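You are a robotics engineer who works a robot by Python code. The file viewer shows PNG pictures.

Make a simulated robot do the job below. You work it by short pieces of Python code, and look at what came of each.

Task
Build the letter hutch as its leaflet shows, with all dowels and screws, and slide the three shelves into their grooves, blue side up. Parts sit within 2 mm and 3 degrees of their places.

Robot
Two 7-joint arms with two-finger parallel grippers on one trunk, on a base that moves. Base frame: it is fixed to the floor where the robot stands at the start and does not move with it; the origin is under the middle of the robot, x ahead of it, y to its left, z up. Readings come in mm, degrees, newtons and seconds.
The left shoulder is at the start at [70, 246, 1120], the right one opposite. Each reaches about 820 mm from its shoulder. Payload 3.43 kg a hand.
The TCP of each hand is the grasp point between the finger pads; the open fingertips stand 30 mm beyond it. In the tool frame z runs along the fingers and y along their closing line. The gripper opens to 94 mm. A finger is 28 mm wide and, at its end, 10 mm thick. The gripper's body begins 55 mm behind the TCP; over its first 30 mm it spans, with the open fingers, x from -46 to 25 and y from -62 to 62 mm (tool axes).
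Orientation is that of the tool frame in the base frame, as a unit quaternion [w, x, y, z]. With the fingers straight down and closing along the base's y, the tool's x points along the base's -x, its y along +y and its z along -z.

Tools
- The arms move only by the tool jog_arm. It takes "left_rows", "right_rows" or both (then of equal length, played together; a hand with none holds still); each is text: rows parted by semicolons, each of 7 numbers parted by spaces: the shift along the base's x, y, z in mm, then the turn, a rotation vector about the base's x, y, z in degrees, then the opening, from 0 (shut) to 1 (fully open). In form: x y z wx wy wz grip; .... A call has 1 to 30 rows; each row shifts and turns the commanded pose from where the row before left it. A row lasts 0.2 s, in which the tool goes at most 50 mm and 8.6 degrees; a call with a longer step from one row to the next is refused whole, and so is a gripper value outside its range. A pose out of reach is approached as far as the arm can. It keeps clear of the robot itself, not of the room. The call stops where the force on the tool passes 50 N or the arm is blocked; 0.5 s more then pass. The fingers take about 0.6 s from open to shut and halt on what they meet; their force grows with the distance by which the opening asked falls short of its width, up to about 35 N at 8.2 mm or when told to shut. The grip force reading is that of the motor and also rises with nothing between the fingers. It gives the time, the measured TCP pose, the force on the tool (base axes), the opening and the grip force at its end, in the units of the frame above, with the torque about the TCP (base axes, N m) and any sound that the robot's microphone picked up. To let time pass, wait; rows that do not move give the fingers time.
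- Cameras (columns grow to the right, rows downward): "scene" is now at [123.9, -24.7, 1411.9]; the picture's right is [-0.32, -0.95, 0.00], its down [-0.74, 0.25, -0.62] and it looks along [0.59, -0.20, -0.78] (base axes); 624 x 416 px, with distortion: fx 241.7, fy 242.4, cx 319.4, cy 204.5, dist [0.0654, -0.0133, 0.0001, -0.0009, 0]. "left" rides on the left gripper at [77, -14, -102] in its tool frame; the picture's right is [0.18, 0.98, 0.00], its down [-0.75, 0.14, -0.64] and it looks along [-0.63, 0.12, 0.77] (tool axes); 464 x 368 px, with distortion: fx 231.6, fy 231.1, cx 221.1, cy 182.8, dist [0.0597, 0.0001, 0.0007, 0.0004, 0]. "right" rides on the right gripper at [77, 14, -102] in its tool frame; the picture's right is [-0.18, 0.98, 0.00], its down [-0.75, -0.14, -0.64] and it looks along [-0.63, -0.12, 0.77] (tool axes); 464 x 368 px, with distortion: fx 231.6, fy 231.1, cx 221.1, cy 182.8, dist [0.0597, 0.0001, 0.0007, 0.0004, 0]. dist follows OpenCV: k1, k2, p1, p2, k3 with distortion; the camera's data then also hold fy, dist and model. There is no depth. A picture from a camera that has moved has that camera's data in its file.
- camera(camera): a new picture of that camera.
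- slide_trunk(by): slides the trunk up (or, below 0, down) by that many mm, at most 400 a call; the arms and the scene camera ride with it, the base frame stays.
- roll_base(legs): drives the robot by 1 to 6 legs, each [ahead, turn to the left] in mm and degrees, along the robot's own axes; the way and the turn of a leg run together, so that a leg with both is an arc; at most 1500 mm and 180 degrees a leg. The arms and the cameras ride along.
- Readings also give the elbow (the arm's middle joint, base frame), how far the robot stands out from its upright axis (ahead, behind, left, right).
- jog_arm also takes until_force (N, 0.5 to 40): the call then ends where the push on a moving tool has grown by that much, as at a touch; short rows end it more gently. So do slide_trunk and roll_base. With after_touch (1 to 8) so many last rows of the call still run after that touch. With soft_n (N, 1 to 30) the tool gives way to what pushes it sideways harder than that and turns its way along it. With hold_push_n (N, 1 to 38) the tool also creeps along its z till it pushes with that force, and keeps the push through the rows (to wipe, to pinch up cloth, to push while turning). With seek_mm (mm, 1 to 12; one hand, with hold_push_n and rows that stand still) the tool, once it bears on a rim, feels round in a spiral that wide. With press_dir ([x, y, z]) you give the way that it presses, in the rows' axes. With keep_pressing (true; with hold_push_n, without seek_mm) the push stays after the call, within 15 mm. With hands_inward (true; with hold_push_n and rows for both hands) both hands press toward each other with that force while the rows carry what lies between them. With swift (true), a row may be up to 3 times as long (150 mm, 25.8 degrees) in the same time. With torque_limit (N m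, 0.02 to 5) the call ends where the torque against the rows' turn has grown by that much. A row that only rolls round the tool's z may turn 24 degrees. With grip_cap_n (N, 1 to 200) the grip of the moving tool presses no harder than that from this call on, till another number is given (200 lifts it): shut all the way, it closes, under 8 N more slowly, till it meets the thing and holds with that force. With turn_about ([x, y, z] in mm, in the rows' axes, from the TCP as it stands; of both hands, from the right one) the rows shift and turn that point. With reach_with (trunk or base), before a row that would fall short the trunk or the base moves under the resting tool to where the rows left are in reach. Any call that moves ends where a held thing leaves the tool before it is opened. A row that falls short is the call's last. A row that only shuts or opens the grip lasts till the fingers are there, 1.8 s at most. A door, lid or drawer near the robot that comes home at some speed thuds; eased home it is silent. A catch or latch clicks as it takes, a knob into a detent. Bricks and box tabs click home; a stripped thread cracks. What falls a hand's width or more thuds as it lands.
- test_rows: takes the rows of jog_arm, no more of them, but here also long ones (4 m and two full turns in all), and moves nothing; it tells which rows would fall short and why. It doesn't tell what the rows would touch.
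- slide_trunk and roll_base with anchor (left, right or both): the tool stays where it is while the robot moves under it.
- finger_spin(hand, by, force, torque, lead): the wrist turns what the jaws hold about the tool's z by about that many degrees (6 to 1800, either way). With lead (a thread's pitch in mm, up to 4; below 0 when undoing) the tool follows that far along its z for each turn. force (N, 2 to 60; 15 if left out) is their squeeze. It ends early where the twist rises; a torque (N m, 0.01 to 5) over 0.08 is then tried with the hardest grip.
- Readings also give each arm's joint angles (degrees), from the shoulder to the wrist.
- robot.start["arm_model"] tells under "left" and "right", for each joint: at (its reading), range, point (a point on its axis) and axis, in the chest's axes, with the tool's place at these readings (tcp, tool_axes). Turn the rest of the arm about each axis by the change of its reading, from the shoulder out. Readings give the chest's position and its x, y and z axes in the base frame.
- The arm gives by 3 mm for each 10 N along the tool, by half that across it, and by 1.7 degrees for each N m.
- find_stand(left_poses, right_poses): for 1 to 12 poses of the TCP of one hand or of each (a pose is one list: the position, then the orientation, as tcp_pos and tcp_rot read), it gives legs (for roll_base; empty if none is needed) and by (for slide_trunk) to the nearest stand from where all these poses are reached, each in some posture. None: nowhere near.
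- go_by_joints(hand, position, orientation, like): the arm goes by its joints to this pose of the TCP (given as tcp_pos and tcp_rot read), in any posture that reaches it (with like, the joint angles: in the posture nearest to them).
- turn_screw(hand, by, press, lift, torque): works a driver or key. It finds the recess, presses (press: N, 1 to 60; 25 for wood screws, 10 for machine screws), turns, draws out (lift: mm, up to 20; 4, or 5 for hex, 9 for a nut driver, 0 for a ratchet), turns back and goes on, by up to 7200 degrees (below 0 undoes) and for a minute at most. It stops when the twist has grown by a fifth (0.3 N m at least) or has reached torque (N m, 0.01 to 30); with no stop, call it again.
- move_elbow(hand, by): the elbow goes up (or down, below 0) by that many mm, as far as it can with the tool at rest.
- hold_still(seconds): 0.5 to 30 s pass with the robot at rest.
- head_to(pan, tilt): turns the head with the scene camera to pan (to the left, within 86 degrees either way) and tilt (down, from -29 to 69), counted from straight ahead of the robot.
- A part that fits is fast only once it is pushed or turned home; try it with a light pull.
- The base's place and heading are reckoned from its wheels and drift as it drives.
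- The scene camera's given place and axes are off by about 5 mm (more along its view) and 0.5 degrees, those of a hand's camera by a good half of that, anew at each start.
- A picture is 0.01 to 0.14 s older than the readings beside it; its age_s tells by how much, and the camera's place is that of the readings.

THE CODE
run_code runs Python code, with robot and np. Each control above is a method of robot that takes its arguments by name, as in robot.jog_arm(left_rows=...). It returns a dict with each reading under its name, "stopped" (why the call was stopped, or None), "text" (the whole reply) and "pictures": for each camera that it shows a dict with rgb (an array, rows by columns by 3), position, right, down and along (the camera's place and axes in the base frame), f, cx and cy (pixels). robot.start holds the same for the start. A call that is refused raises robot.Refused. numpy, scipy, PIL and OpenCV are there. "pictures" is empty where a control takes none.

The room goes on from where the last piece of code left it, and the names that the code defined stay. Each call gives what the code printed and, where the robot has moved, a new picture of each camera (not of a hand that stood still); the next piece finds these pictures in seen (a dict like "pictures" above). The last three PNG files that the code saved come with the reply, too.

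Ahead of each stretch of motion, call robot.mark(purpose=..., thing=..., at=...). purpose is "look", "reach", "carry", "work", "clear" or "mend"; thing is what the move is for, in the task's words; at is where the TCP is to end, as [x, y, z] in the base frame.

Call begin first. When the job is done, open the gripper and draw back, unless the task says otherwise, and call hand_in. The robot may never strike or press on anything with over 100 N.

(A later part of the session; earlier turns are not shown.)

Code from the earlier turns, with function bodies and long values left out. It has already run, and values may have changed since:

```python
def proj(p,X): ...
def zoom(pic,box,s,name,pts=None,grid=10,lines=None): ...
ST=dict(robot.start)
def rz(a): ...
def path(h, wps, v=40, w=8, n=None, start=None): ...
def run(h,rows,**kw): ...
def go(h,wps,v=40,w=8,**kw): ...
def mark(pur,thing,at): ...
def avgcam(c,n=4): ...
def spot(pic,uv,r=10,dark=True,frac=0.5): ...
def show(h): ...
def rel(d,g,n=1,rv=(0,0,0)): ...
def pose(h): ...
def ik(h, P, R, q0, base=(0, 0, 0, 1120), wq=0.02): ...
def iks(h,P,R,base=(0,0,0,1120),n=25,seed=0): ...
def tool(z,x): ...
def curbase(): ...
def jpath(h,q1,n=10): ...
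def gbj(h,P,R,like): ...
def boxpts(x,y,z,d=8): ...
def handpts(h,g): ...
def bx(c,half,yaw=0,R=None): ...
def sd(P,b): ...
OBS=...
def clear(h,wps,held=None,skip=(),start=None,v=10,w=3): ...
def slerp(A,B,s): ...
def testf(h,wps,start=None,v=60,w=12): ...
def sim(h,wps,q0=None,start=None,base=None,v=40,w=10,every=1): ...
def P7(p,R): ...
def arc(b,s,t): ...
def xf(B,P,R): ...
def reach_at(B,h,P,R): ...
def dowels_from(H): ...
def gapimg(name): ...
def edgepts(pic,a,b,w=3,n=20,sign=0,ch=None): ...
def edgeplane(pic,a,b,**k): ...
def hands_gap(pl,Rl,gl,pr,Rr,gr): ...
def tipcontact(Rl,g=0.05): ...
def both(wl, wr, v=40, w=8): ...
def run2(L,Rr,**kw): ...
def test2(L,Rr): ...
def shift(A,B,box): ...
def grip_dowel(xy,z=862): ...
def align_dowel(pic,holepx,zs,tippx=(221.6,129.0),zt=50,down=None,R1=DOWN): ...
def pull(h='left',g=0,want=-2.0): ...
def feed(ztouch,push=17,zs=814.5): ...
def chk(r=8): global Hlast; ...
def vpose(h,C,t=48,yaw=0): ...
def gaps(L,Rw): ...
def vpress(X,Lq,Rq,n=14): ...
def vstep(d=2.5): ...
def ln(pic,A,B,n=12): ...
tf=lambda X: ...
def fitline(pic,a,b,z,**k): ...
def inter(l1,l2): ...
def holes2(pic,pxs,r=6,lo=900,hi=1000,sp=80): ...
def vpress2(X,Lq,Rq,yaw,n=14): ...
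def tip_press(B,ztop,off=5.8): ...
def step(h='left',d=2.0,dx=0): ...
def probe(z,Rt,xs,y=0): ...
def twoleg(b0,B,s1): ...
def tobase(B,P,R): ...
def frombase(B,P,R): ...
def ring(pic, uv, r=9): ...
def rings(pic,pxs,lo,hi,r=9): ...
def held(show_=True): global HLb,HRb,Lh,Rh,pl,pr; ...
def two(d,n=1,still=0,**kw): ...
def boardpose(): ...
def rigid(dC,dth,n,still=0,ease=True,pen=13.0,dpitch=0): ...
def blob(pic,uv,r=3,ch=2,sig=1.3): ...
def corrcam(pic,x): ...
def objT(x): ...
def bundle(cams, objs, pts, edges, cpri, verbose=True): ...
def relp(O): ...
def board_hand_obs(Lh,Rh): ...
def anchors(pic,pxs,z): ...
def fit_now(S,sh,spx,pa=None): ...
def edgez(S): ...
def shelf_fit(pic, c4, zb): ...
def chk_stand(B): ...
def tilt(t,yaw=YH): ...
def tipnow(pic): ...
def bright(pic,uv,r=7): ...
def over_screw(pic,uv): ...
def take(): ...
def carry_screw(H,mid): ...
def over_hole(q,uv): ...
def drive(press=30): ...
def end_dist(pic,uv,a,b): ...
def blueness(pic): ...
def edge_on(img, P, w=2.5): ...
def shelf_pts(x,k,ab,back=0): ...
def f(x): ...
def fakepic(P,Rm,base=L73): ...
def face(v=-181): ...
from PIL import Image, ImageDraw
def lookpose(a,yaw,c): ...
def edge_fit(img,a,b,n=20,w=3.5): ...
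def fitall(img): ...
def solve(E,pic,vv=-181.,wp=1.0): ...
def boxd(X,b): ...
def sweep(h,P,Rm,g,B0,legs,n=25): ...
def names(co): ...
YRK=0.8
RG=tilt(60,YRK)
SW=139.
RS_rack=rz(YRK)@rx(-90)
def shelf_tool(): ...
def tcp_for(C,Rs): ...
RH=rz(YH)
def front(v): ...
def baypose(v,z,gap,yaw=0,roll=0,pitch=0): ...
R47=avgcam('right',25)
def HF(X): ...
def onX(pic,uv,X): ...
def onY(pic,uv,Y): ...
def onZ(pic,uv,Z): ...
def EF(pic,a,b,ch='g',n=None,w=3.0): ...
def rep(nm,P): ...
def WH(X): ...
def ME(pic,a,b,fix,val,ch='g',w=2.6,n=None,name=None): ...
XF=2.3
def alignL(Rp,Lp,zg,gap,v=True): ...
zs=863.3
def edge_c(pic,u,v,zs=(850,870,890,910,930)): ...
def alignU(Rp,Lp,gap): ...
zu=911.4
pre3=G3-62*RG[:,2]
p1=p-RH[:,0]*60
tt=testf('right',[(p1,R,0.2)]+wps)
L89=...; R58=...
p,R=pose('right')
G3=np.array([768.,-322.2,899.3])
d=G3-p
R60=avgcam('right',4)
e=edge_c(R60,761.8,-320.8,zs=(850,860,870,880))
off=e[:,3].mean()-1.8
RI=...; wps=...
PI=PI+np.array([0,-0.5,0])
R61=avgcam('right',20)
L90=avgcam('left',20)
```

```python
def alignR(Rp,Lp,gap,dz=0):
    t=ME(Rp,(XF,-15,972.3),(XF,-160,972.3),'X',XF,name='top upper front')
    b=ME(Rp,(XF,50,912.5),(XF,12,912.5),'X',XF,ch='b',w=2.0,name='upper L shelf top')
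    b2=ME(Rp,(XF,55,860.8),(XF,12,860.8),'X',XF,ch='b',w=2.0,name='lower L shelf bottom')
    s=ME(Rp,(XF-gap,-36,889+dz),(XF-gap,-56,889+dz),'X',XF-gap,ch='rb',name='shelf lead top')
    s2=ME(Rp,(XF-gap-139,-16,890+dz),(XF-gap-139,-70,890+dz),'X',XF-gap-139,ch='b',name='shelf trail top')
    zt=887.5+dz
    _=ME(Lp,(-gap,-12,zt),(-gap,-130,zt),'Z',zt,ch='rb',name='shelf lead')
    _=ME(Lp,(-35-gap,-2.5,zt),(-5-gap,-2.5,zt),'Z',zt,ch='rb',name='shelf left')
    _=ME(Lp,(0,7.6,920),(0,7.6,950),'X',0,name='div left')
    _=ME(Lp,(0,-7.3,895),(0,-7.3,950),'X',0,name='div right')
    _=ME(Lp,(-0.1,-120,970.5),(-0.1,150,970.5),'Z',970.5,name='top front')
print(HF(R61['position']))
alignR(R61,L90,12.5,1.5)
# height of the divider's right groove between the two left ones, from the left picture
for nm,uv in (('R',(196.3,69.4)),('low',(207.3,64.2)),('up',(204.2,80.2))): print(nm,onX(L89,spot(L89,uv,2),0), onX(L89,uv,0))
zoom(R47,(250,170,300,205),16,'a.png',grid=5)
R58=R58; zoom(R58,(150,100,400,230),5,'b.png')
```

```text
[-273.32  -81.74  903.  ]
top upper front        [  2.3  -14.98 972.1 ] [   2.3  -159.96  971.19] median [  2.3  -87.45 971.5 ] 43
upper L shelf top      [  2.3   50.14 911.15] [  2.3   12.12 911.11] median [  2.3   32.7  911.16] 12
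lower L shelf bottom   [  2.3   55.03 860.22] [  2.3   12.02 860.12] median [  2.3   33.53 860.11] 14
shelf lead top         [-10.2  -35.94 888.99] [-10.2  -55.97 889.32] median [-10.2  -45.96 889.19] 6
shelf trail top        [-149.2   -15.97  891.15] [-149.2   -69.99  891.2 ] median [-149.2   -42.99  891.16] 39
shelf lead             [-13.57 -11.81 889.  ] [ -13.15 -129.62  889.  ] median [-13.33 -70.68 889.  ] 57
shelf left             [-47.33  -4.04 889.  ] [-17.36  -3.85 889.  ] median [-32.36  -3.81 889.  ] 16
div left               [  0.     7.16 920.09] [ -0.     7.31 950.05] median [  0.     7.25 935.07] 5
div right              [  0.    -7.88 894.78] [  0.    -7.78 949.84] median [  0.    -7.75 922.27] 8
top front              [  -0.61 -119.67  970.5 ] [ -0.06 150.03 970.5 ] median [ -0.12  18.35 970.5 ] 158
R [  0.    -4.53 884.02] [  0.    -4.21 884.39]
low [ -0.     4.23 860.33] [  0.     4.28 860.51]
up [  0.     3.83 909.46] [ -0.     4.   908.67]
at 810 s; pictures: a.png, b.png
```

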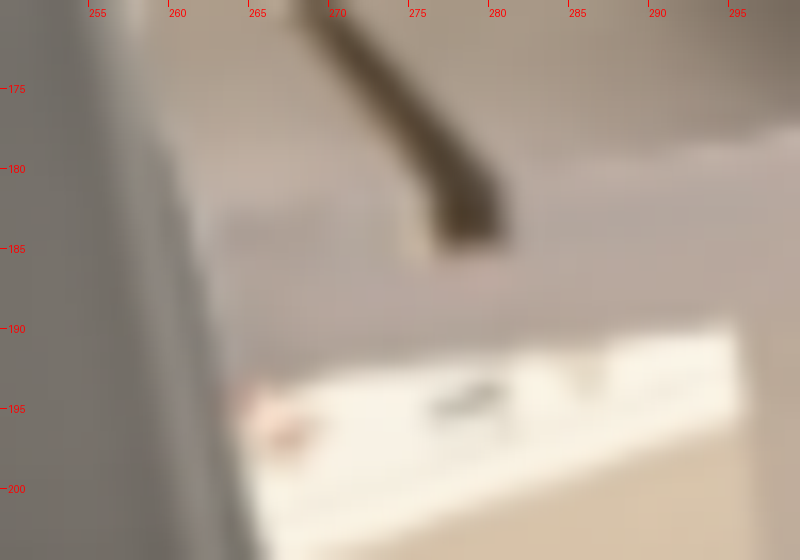

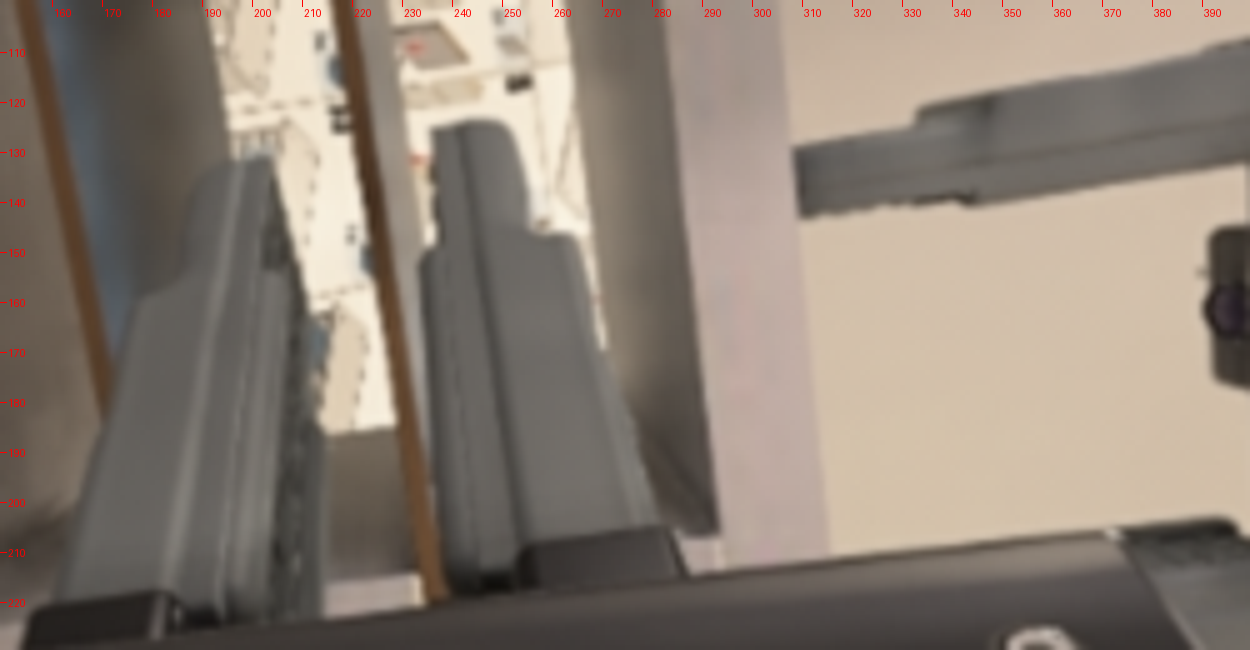

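```python
r=run('right',rel(RH@np.array([9.5,1.5,-1.9]),0.0,1,rv=(0.3,-0.3,-0.15)))
show('right')
R62=avgcam('right',20); L91=avgcam('left',20)
alignR(R62,L91,3.3,0)
```

```text
right pos [352.89  85.69 885.13] read [352.67  85.25 884.8 ] z [0.879, 0.477, 0.01] y [-0.007, -0.009, 1.0] F [-0.27 -0.42  0.4 ] Tq [0.   0.04 0.01] open 7.7 35.7 
   j [14.4, 30.7, 85.8, 115.1, -106.1, 88.8, -19.0] elb [ 255.57 -327.03  949.2 ] stop None
top upper front        [  2.3  -15.07 972.85] [   2.3  -159.99  971.98] median [  2.3  -87.49 972.29] 45
upper L shelf top      [  2.3   50.05 912.03] [  2.3   12.01 912.35] median [  2.3   31.04 912.12] 14
lower L shelf bottom   [  2.3   55.   860.86] [  2.3   11.99 861.05] median [  2.3   33.49 860.95] 15
shelf lead top         [ -1.   -35.97 888.11] [ -1.   -55.97 888.01] median [ -1.   -45.97 888.12] 6
shelf trail top        [-140.    -17.33  889.17] [-140.    -60.27  888.79] median [-140.    -38.1   888.95] 31
shelf lead             [ -3.52 -11.97 887.5 ] [  -3.13 -130.1   887.5 ] median [ -3.51 -70.93 887.5 ] 54
shelf left             [-38.24  -3.07 887.5 ] [ -8.24  -3.15 887.5 ] median [-23.26  -3.1  887.5 ] 15
div left               [ -0.     7.17 920.09] [  0.     7.29 950.05] median [  0.     7.25 935.07] 5
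div right              [ -0.    -7.78 894.82] [  0.    -7.74 949.85] median [ -0.    -7.72 922.28] 8
top front              [  -0.65 -119.65  970.5 ] [ -0.07 150.02 970.5 ] median [ -0.13  19.19 970.5 ] 157
at 811 s; pictures: scene, right
```

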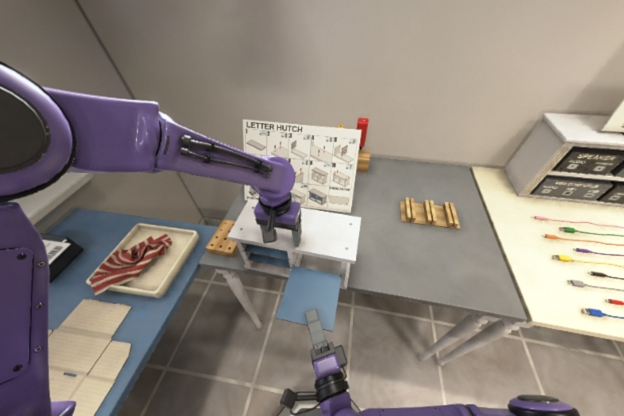

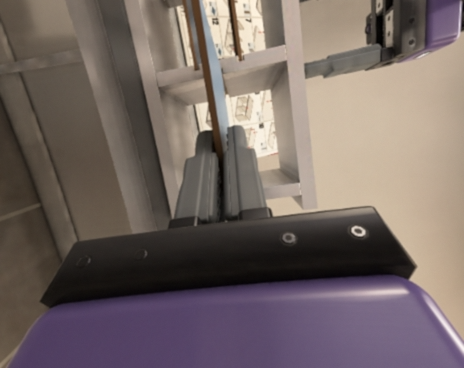

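```python
rows=rel(RH@np.array([1.0,0.5,0.8]),0.0,1)+rel(RH@np.array([15.,0,0]),0.0,7)
mark('work','slide the third shelf into its grooves',pose('right')[0]+RH[:,0]*142)
r=run('right',rows,until_force=4)
show('right')
L92=avgcam('left',12)
zoom(L92,(0,0,230,120),6,'b.png')
```

```text
STOP stopped in row 5 (right hand): the force on the tool changed by as much as was asked; the commanded pose now lies on the row's line, as far along as the tool got
right pos [354.86  85.49 886.69] read [355.61  85.41 886.1 ] z [0.879, 0.476, 0.01] y [-0.005, -0.011, 1.0] F [0.21 0.29 0.3 ] Tq [-0.02  0.03 -0.02] open 7.7 35.3 
   j [14.9, 30.8, 85.7, 115.1, -105.6, 88.8, -19.0] elb [ 257.39 -325.91  949.3 ] stop stopped in row 5 (right hand): the force on the tool changed by as much as was asked; the commanded pose now lies on the row's line, as far along as the tool got
at 812 s; pictures: scene, b.png
```

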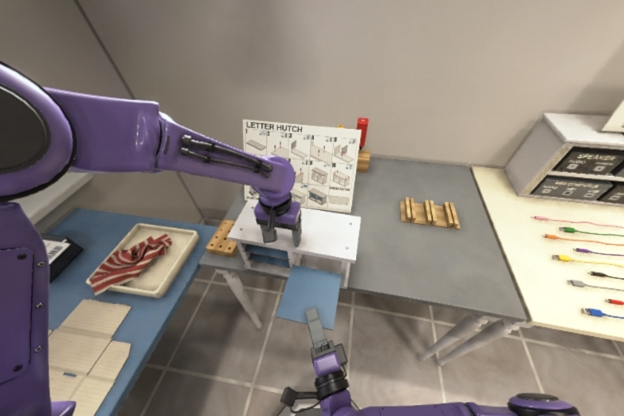

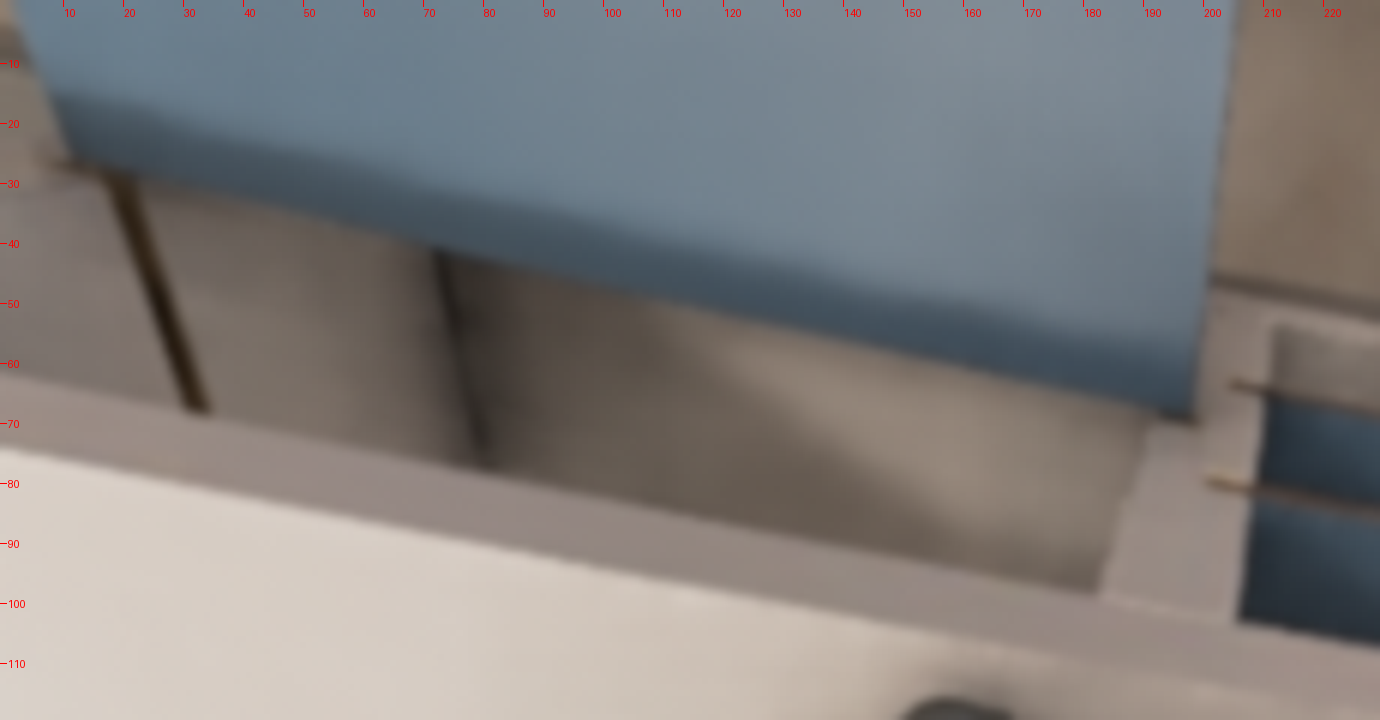

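```python
R63=avgcam('right',25); L92=avgcam('left',25)
alignR(R63,L92,1.0,0.5)
zt=887.
_=ME(L92,(-14,-141.5,zt),(-3,-141.5,zt),'Z',zt,ch='rb',name='shelf right')
for nm,uv in (('R mouth outer',(6.5,25.8)),('R mouth inner',(16.5,28.5))): print(nm,onX(L92,uv,-0.6))
zoom(L92,(0,0,45,45),20,'a.png',grid=5)
zoom(L92,(180,50,225,90),20,'b.png',grid=5)
zoom(R63,(195,45,255,110),14,'c.png',grid=5)
```

```text
top upper front        [  2.3  -15.28 974.57] [   2.3  -160.03  973.09] median [  2.3  -87.59 973.52] 45
upper L shelf top      [  2.3   49.9  913.47] [  2.3   11.91 913.6 ] median [  2.3   30.9  913.45] 14
lower L shelf bottom   [  2.3   54.95 861.88] [  2.3   11.96 862.13] median [  2.3   33.45 862.08] 15
shelf lead top         [  1.3  -36.01 889.87] [  1.3  -56.   889.67] median [  1.3  -46.02 889.87] 6
shelf trail top        [-137.7   -16.04  891.02] [-137.7   -70.    890.44] median [-137.7   -43.01  890.74] 39
shelf lead             [ -2.08 -11.83 888.  ] [  -1.97 -129.47  888.  ] median [ -1.98 -70.67 888.  ] 54
shelf left             [-35.98  -2.66 888.  ] [ -5.96  -2.92 888.  ] median [-20.99  -2.73 888.  ] 14
div left               [ -0.     6.93 920.16] [ -0.     6.99 950.12] median [  0.     6.99 935.12] 5
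div right              [  0.    -8.3  894.67] [ -0.    -8.03 949.78] median [ -0.    -8.04 922.25] 8
top front              [  -0.76 -119.58  970.5 ] [ -0.82 149.54 970.5 ] median [ -0.43  15.84 970.5 ] 160
shelf right            [ -13.84 -141.81  887.  ] [  -3.04 -141.42  887.  ] median [  -8.4  -141.69  887.  ] 6
R mouth outer [  -0.6  -145.2   886.43]
R mouth inner [  -0.6  -138.58  886.98]
at 812 s; pictures: a.png, b.png, c.png
```

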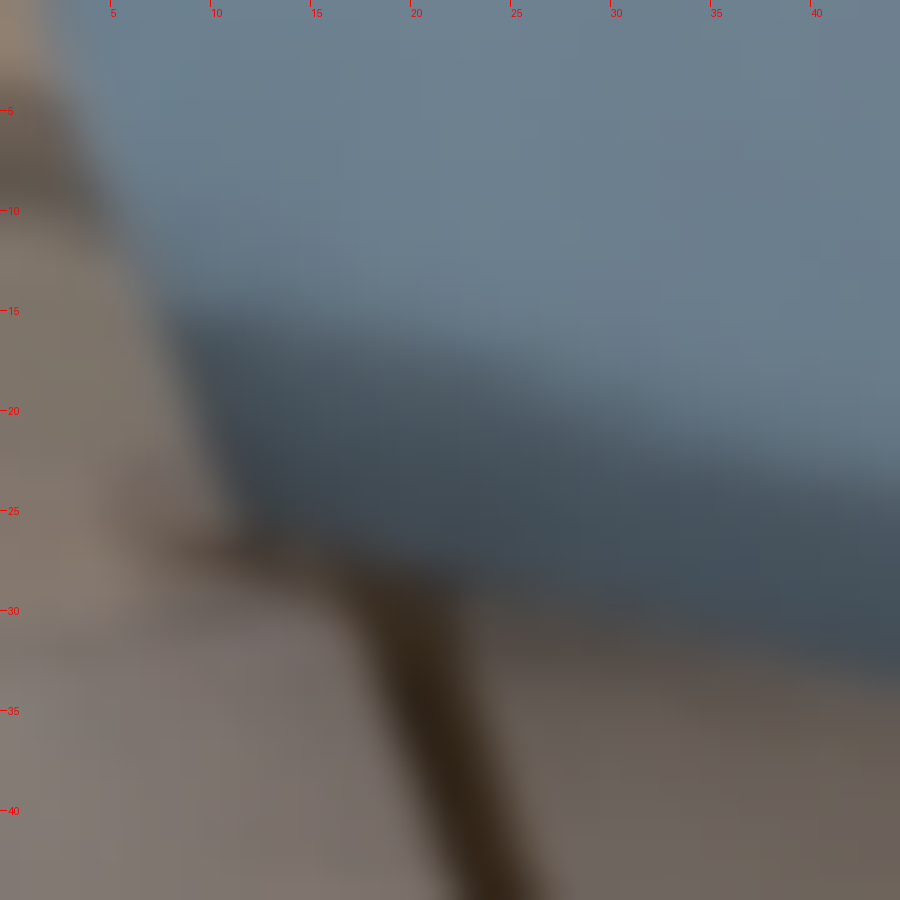

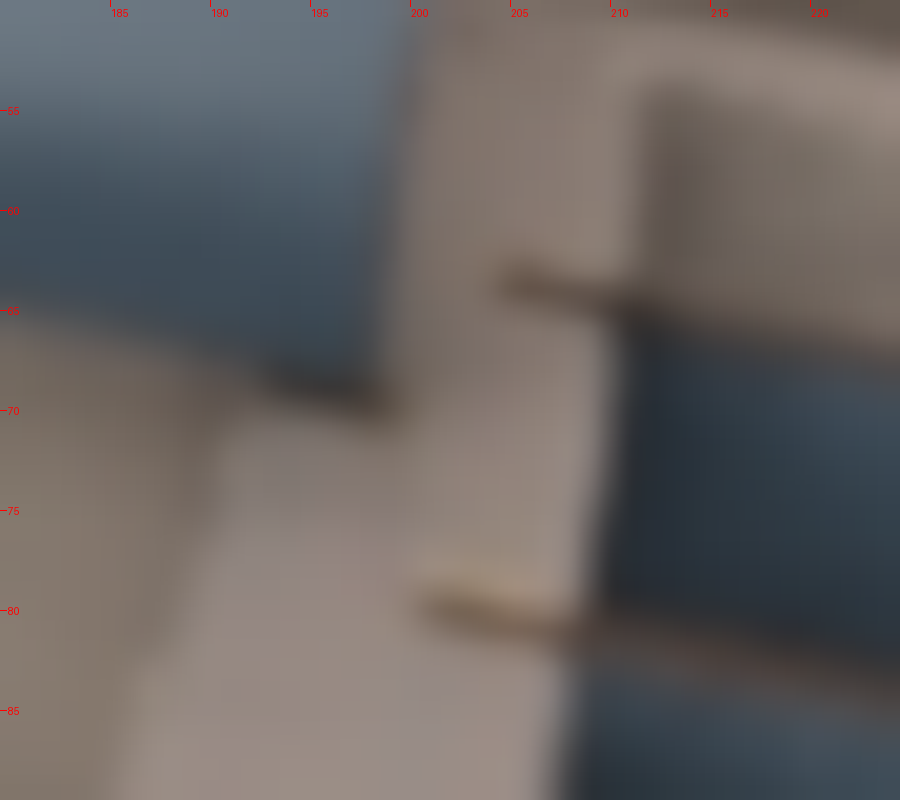

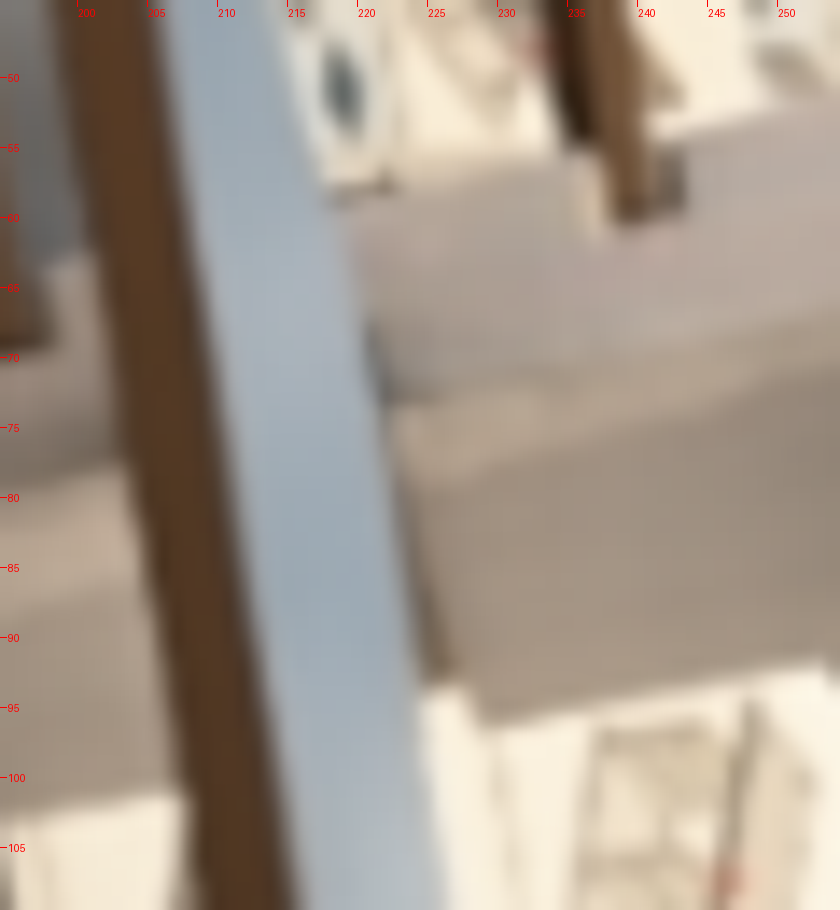

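```python
r=run('right',rel(RH@np.array([-0.5,0.,0.75]),0.0,1,rv=(-0.45,0.05,0)))
show('right')
R64=avgcam('right',20); L93=avgcam('left',20)
alignR(R64,L93,1.5,0.5)
_=ME(L93,(-14,-141.5,zt),(-3,-141.5,zt),'Z',zt,ch='rb',name='shelf right')
```

```text
right pos [356.06  85.74 886.02] read [355.52  85.38 886.3 ] z [0.879, 0.477, 0.007] y [-0.006, -0.004, 1.0] F [0.16 0.7  0.  ] Tq [-0.01  0.07 -0.02] open 7.7 34.7 
   j [14.9, 30.8, 85.8, 115.3, -105.4, 88.8, -19.6] elb [ 257.39 -325.91  949.3 ] stop None
top upper front        [  2.3  -15.01 972.38] [   2.3  -159.95  970.83] median [  2.3  -87.4  971.07] 46
upper L shelf top      [  2.3  50.1 911.5] [  2.3   12.07 911.71] median [  2.3   31.09 911.54] 14
lower L shelf bottom   [  2.3   55.02 860.36] [  2.3   12.   860.68] median [  2.3   33.5  860.64] 15
shelf lead top         [  0.8  -35.95 888.17] [  0.8  -55.96 888.1 ] median [  0.8  -45.96 888.22] 6
shelf lead             [ -2.32 -11.87 888.  ] [  -1.97 -129.74  888.  ] median [ -2.02 -70.82 888.  ] 54
shelf left             [-36.48  -2.67 888.  ] [ -6.47  -2.85 888.  ] median [-21.49  -2.7  888.  ] 14
div left               [  0.     6.93 920.16] [  0.     6.97 950.12] median [  0.     6.97 935.12] 5
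div right              [  0.    -8.26 894.68] [ -0.    -8.05 949.77] median [ -0.    -8.07 922.26] 8
top front              [  -0.75 -119.59  970.5 ] [ -0.84 149.53 970.5 ] median [ -0.46  15.   970.5 ] 159
shelf right            [ -13.65 -142.18  887.  ] [  -2.81 -141.87  887.  ] median [  -8.24 -142.    887.  ] 6
at 813 s; pictures: scene
```

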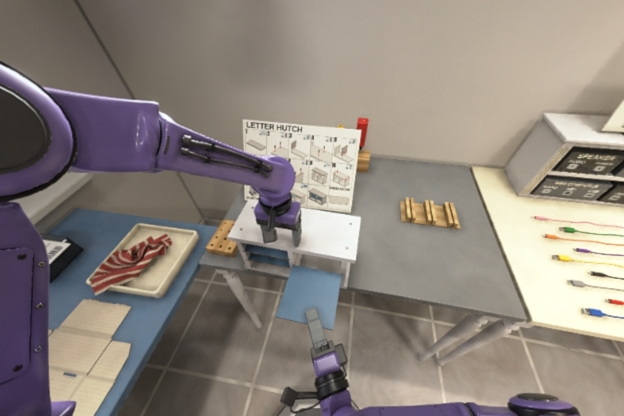

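```python
rows=rel(RH@np.array([0.5,0.,0.45]),0.0,1)+rel(RH@np.array([13.,0,0]),0.0,6)
r=run('right',rows,until_force=4)
show('right')
L94=avgcam('left',12)
zoom(L94,(0,0,230,120),6,'b.png')
```

```text
right pos [367.65  85.14 887.85] read [366.81  84.14 888.4 ] z [0.879, 0.477, 0.006] y [-0.006, -0.001, 1.0] F [ 0.29 -0.75 -1.5 ] Tq [0.   0.13 0.01] open 7.7 34.9 
   j [16.6, 31.4, 86.2, 115.4, -103.2, 87.9, -18.8] elb [ 263.02 -331.35  955.1 ] stop None
at 814 s; pictures: scene, right, b.png
```

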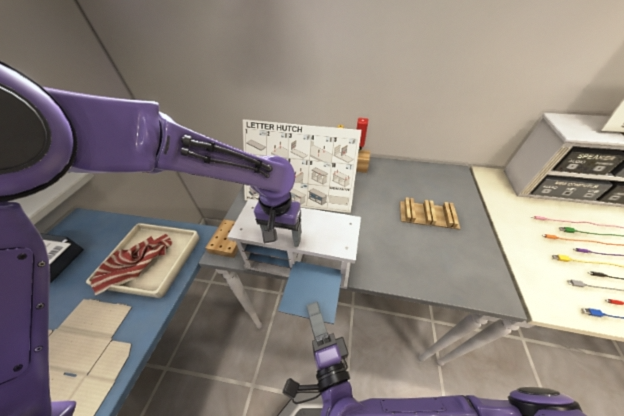

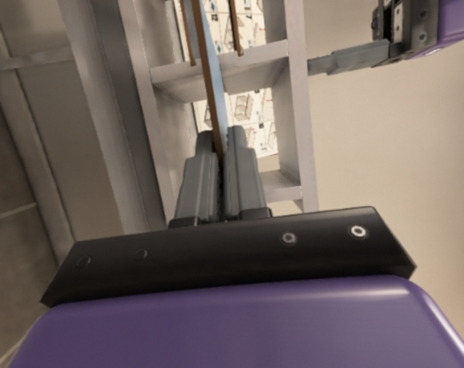

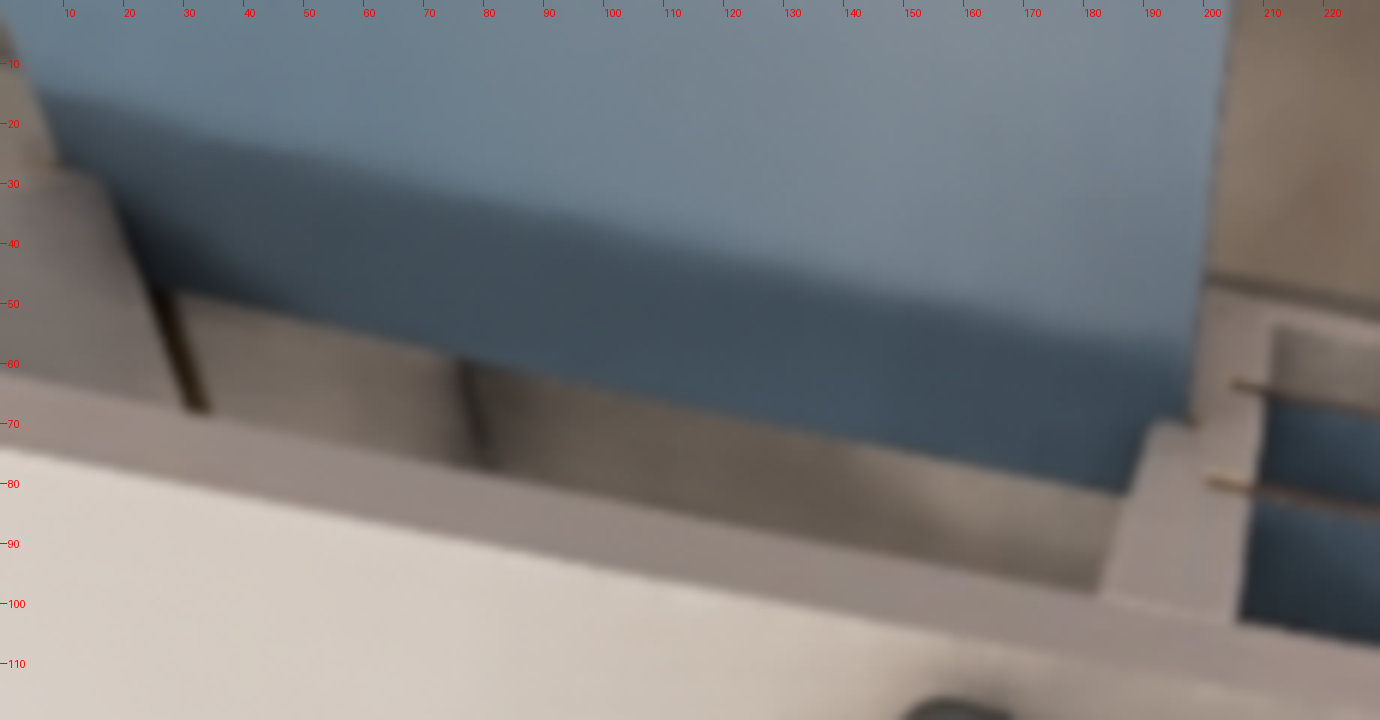

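```python
r=run('right',rel(RH@np.array([121.,0.3,-0.8]),0.0,8),until_force=12)
show('right'); show('left')
L95=avgcam('left',25)
zr=886.6
a=ME(L95,(-7.5,-8,zr),(-7.5,-65,zr),'Z',zr,ch='rb',name='trail L')
b=ME(L95,(-7.5,-125,zr),(-7.5,-138,zr),'Z',zr,ch='rb',name='trail R')
_=ME(L95,(-0.5,-4.7,zr+0.6),(-0.5,-6.2,zr+0.6),'Z',zr+0.6,ch='r',name='mouth top div')
_=ME(L95,(-0.5,-140,zr+0.6),(-0.5,-141,zr+0.6),'Z',zr+0.6,ch='r',name='mouth top R')
_=ME(L95,(-0.1,-120,970.5),(-0.1,150,970.5),'Z',970.5,name='top front')
zoom(L95,(0,0,230,120),6,'b.png',pts=[proj(L95,WH(x)) for x in [(-7.5,-2.8,zr),(-7.5,-142.6,zr)]])
```

```text
right pos [489.04  81.59 886.61] read [489.23  81.65 886.3 ] z [0.879, 0.476, 0.007] y [-0.007, -0.003, 1.0] F [-1.57  1.86 -2.6 ] Tq [0.09 0.04 0.17] open 7.7 34.9 
   j [29.5, 33.9, 91.2, 108.8, -86.8, 76.0, -7.4] elb [ 318.88 -329.83  981.3 ] stop None
left pos [ 511.56  198.5  1001.89] read [ 512.54  198.14 1002.8 ] z [0.002, 0.002, -1.0] y [0.025, 1.0, 0.002] F [ 0.59 -0.42 15.8 ] Tq [-0.09  0.15  0.05] open 65.7 0.1 
   j [140.2, 2.0, 25.2, 101.9, -11.4, -51.7, 38.9] elb [ 280.6   300.63 1411.5 ] stop None
trail L                [ -6.57  -8.13 886.6 ] [ -6.91 -65.2  886.6 ] median [ -6.67 -36.71 886.6 ] 24
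trail R                [  -9.14 -124.08  886.6 ] [  -6.97 -138.32  886.6 ] median [  -6.97 -132.93  886.6 ] 6
mouth top div          [ -0.44  -4.71 887.2 ] [ -0.46  -6.2  887.2 ] median [ -0.45  -5.46 887.2 ] 2
mouth top R            [  -2.46 -138.85  887.2 ] [  -0.2  -141.18  887.2 ] median [  -1.33 -140.01  887.2 ] 2
top front              [  -0.82 -119.55  970.5 ] [ -0.82 149.54 970.5 ] median [ -0.43  15.84 970.5 ] 158
at 820 s; pictures: scene, right, b.png
```

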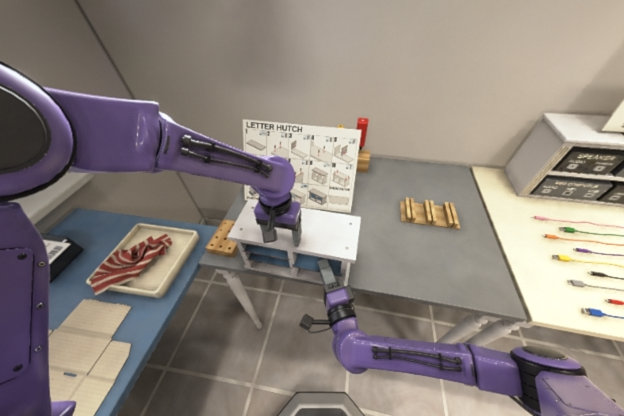

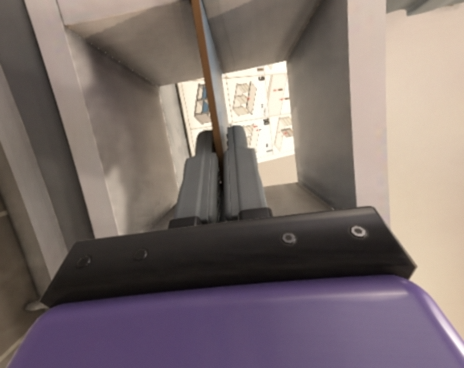

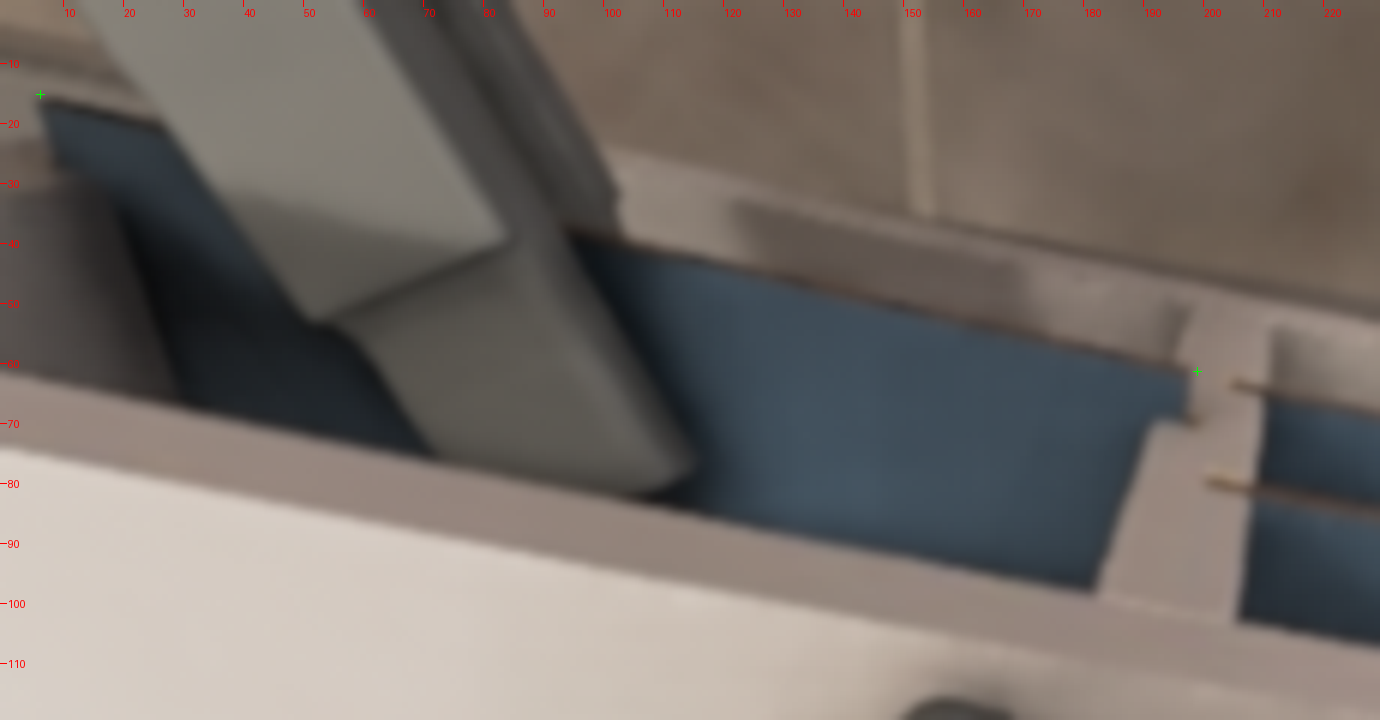

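```python
r=run('right',rel(RH@np.array([6.7,0.3,-0.3]),0.0,2),until_force=10)
show('right')
L96=avgcam('left',25)
a=ME(L96,(0,-12,zr),(0,-65,zr),'Z',zr,ch='rb',name='trail L')
b=ME(L96,(0,-128,zr),(0,-134,zr),'Z',zr,ch='rb',name='trail R')
_=ME(L96,(-0.1,-120,970.5),(-0.1,150,970.5),'Z',970.5,name='top front')
zoom(L96,(0,0,230,120),6,'b.png')
```

```text
right pos [495.04  82.72 885.75] read [494.97  82.89 885.9 ] z [0.881, 0.473, 0.007] y [-0.008, -0.001, 1.0] F [-1.13  0.42 -3.3 ] Tq [-0.02  0.03  0.09] open 7.7 34.9 
   j [30.2, 33.8, 91.3, 108.2, -86.1, 75.5, -6.8] elb [ 322.43 -329.32  983.  ] stop None
trail L                [  0.24 -12.03 886.6 ] [  0.12 -65.04 886.6 ] median [  0.09 -38.54 886.6 ] 22
trail R                [   1.03 -128.56  886.6 ] [  -0.04 -133.98  886.6 ] median [  -0.04 -130.86  886.6 ] 3
top front              [  -0.87 -119.51  970.5 ] [ -0.87 149.51 970.5 ] median [ -0.49  17.53 970.5 ] 158
at 821 s; pictures: scene, right, b.png
```

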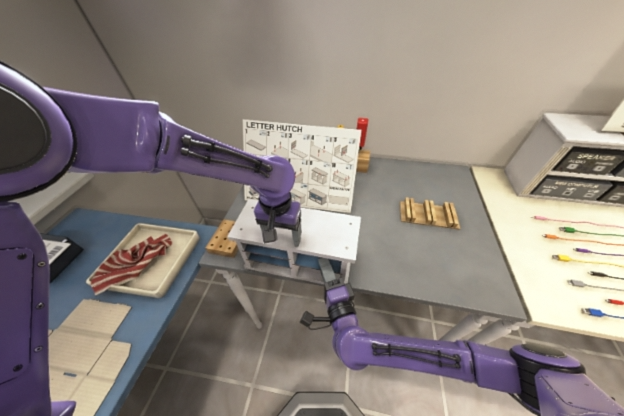

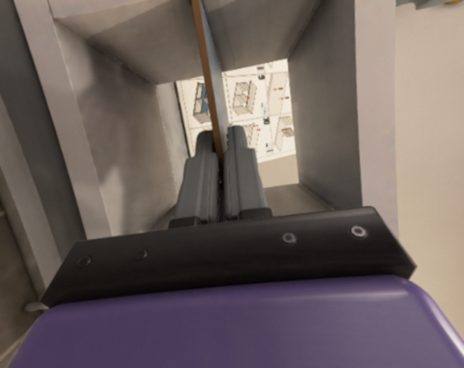

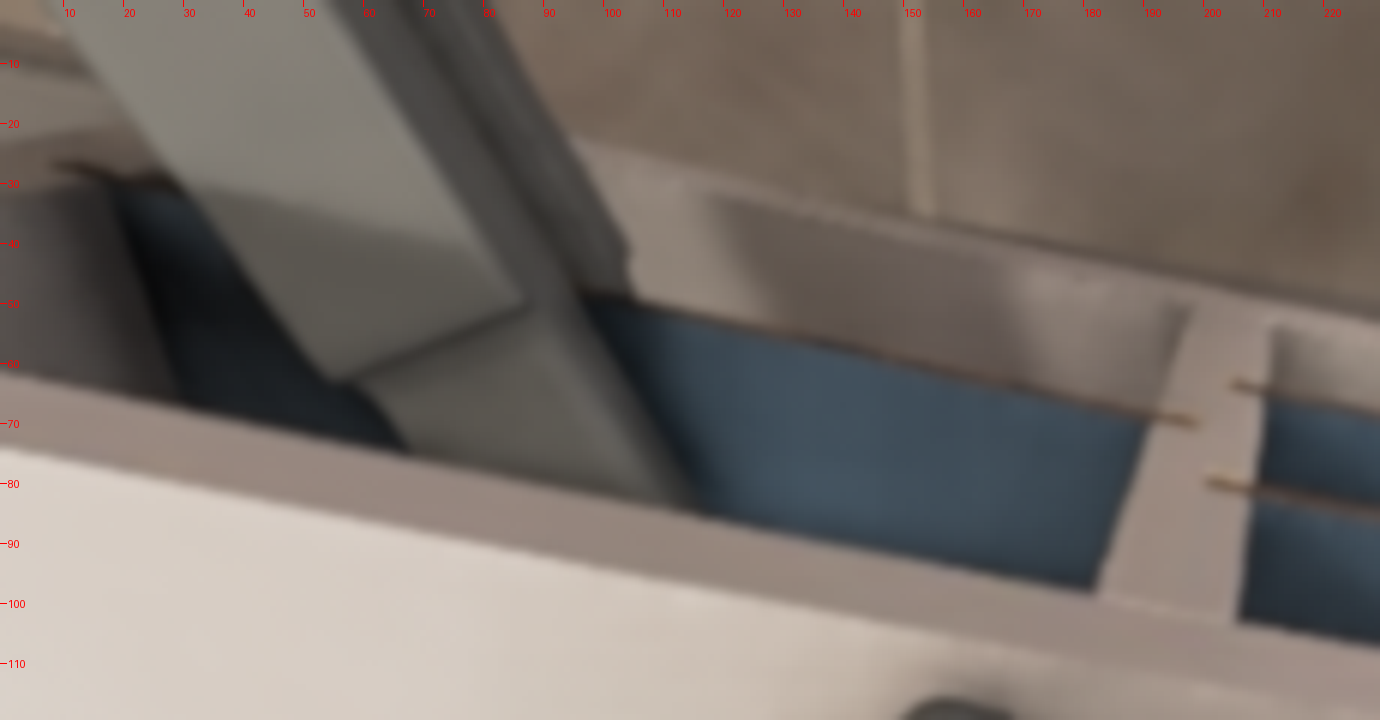

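```python
p,R=pose('right')
mark('clear','third shelf',p-RH[:,0]*110)
r=run('right',rel((0,0,0),0.22,2)+rel(RH@np.array([-60.,0,0]),0.22,3)+rel(RH@np.array([-50.,0,0]),0.9,2))
show('right')
R65=avgcam('right',30); L97=avgcam('left',25)
_=ME(L97,(0,-12,zr),(0,-130,zr),'Z',zr,ch='rb',name='right shelf')
_=ME(L97,(0,12,zu),(0,128,zu),'Z',zu,ch='rb',name='upper left')
_=ME(L97,(0,12,zs),(0,128,zs),'Z',zs,ch='rb',name='lower left')
_=ME(L97,(-0.1,-120,970.5),(-0.1,150,970.5),'Z',970.5,name='top front')
zoom(R65,(100,0,350,225),5,'a.png')
```

```text
right pos [387.1   83.41 886.99] read [386.78  82.92 887.3 ] z [0.88, 0.474, 0.006] y [-0.007, -0.0, 1.0] F [-0.04  0.09 -1.  ] Tq [ 0.   -0.01  0.03] open 84.6 0.2 
   j [18.5, 32.0, 87.3, 114.9, -100.6, 86.2, -17.2] elb [ 272.09 -330.44  956.7 ] stop None
right shelf            [ -0.04 -11.99 886.6 ] [  -0.16 -129.91  886.6 ] median [ -0.15 -70.98 886.6 ] 53
upper left             [  0.04  12.   911.4 ] [ -0.88 127.65 911.4 ] median [ -0.27  69.96 911.4 ] 46
lower left             [ -0.48  12.02 863.3 ] [ -0.68 127.79 863.3 ] median [ -0.64  69.9  863.3 ] 39
top front              [  -0.8  -119.56  970.5 ] [ -0.83 149.53 970.5 ] median [ -0.44  15.   970.5 ] 157
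at 823 s; pictures: scene, right, a.png
```

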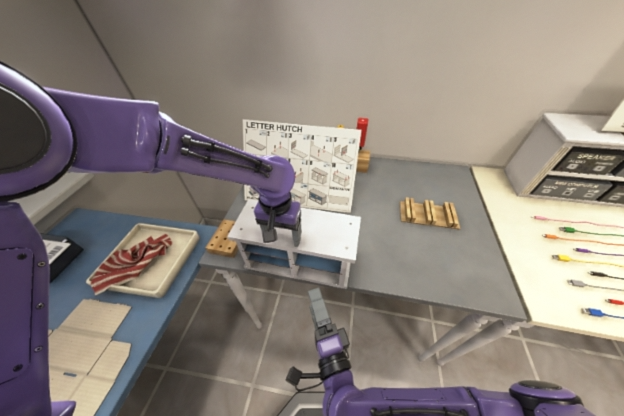

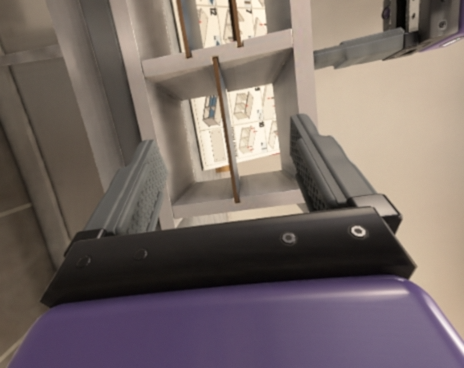

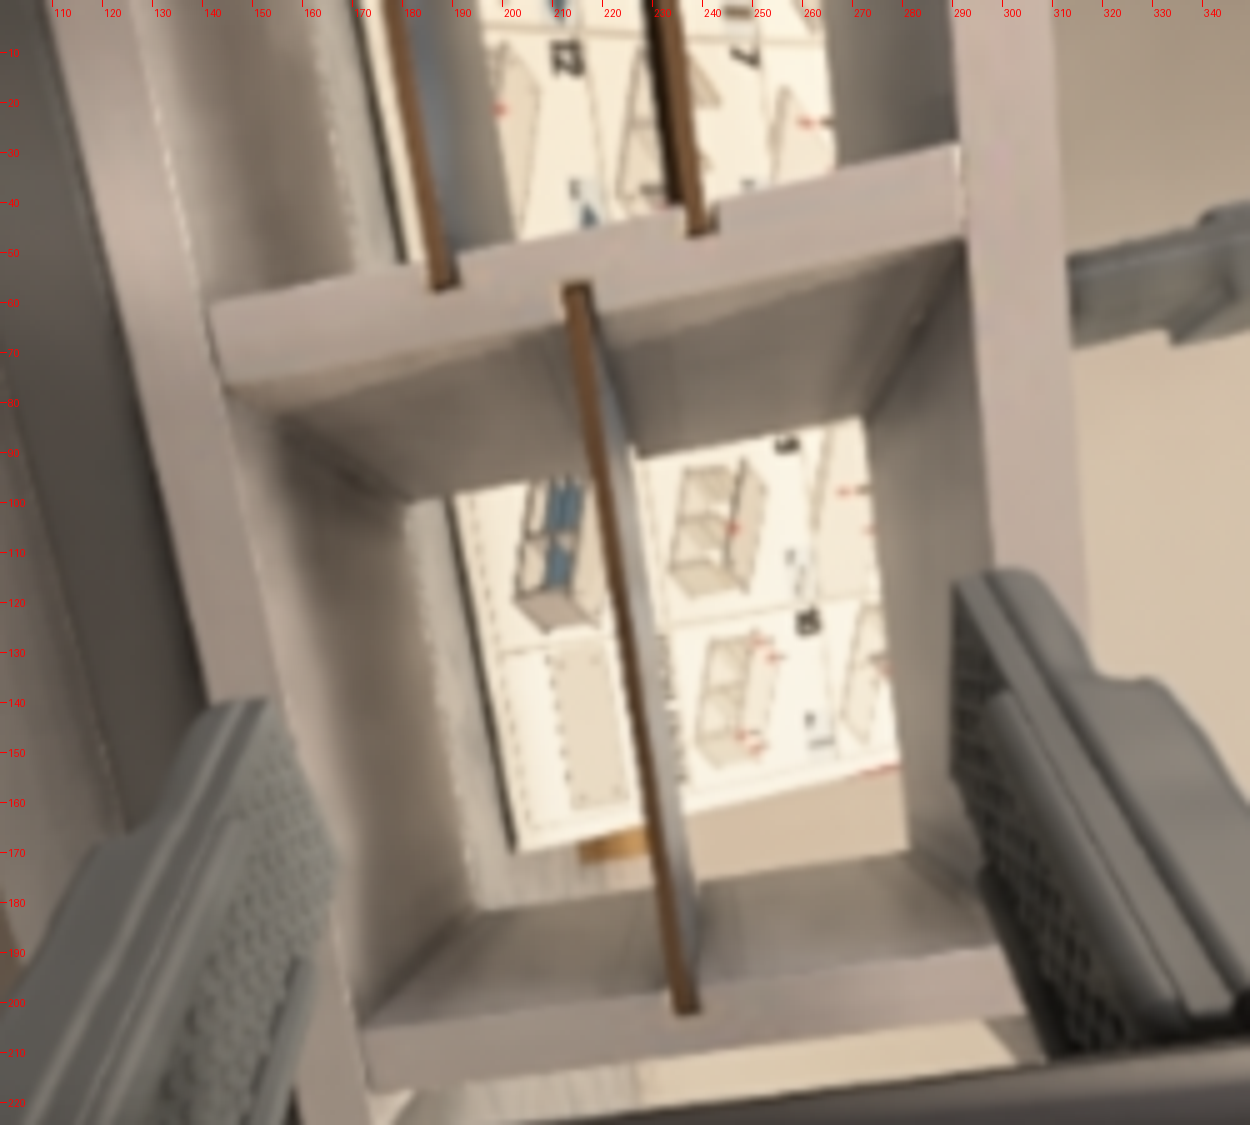

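```python
mark('clear','hutch',(440,200,1095))
r=run('left',rel((0,0,25),0.7,2)+rel((-25,0,40),0.85,2)+rel((-45,0,28),0.9,2))
show('left'); show('right')
S32=avgcam('scene',12); L98=avgcam('left',20); R66=avgcam('right',20)
zoom(S32,(190,100,480,310),4,'a.png',grid=50)
Image.fromarray(np.clip(L98['rgb'],0,255).astype(np.uint8)[:230]).rotate(180).resize((1392,690),Image.BICUBIC).save('b.png')
_=ME(L98,(0,-12,zr),(0,-130,zr),'Z',zr,ch='rb',name='right shelf')
_=ME(L98,(0,12,zu),(0,128,zu),'Z',zu,ch='rb',name='upper left')
_=ME(L98,(0,12,zs),(0,128,zs),'Z',zs,ch='rb',name='lower left')
_=ME(L98,(-0.1,-120,970.5),(-0.1,150,970.5),'Z',970.5,name='top front')
```

```text
left pos [ 443.81  198.66 1088.29] read [ 444.43  199.2  1089.3 ] z [0.001, 0.001, -1.0] y [0.033, 0.999, 0.001] F [0.52 0.31 0.1 ] Tq [-0.01  0.01 -0.01] open 85.2 0.1 
   j [160.5, 8.5, 27.8, 117.2, -5.4, -59.3, 41.7] elb [ 195.62  315.24 1470.3 ] stop None
right pos [387.74  85.52 886.81] read [386.85  85.51 886.9 ] z [0.88, 0.475, 0.004] y [-0.004, -0.0, 1.0] F [0.75 0.29 0.8 ] Tq [ 0.02 -0.03  0.  ] open 84.6 0.1 
   j [18.5, 32.0, 87.3, 114.9, -100.6, 86.3, -17.3] elb [ 272.09 -330.44  956.7 ] stop None
right shelf            [  1.31 -12.11 886.6 ] [   1.28 -130.43  886.6 ] median [  1.03 -71.18 886.6 ] 32
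upper left             [  1.51  11.98 911.4 ] [  0.31 128.08 911.4 ] median [  1.14  70.1  911.4 ] 29
lower left             [  0.77  11.98 863.3 ] [  0.75 128.16 863.3 ] median [  0.42  70.05 863.3 ] 26
top front              [   1.19 -120.44  970.5 ] [ -0.15 149.98 970.5 ] median [  0.45  13.41 970.5 ] 79
at 825 s; pictures: scene, left, a.png, b.png
```

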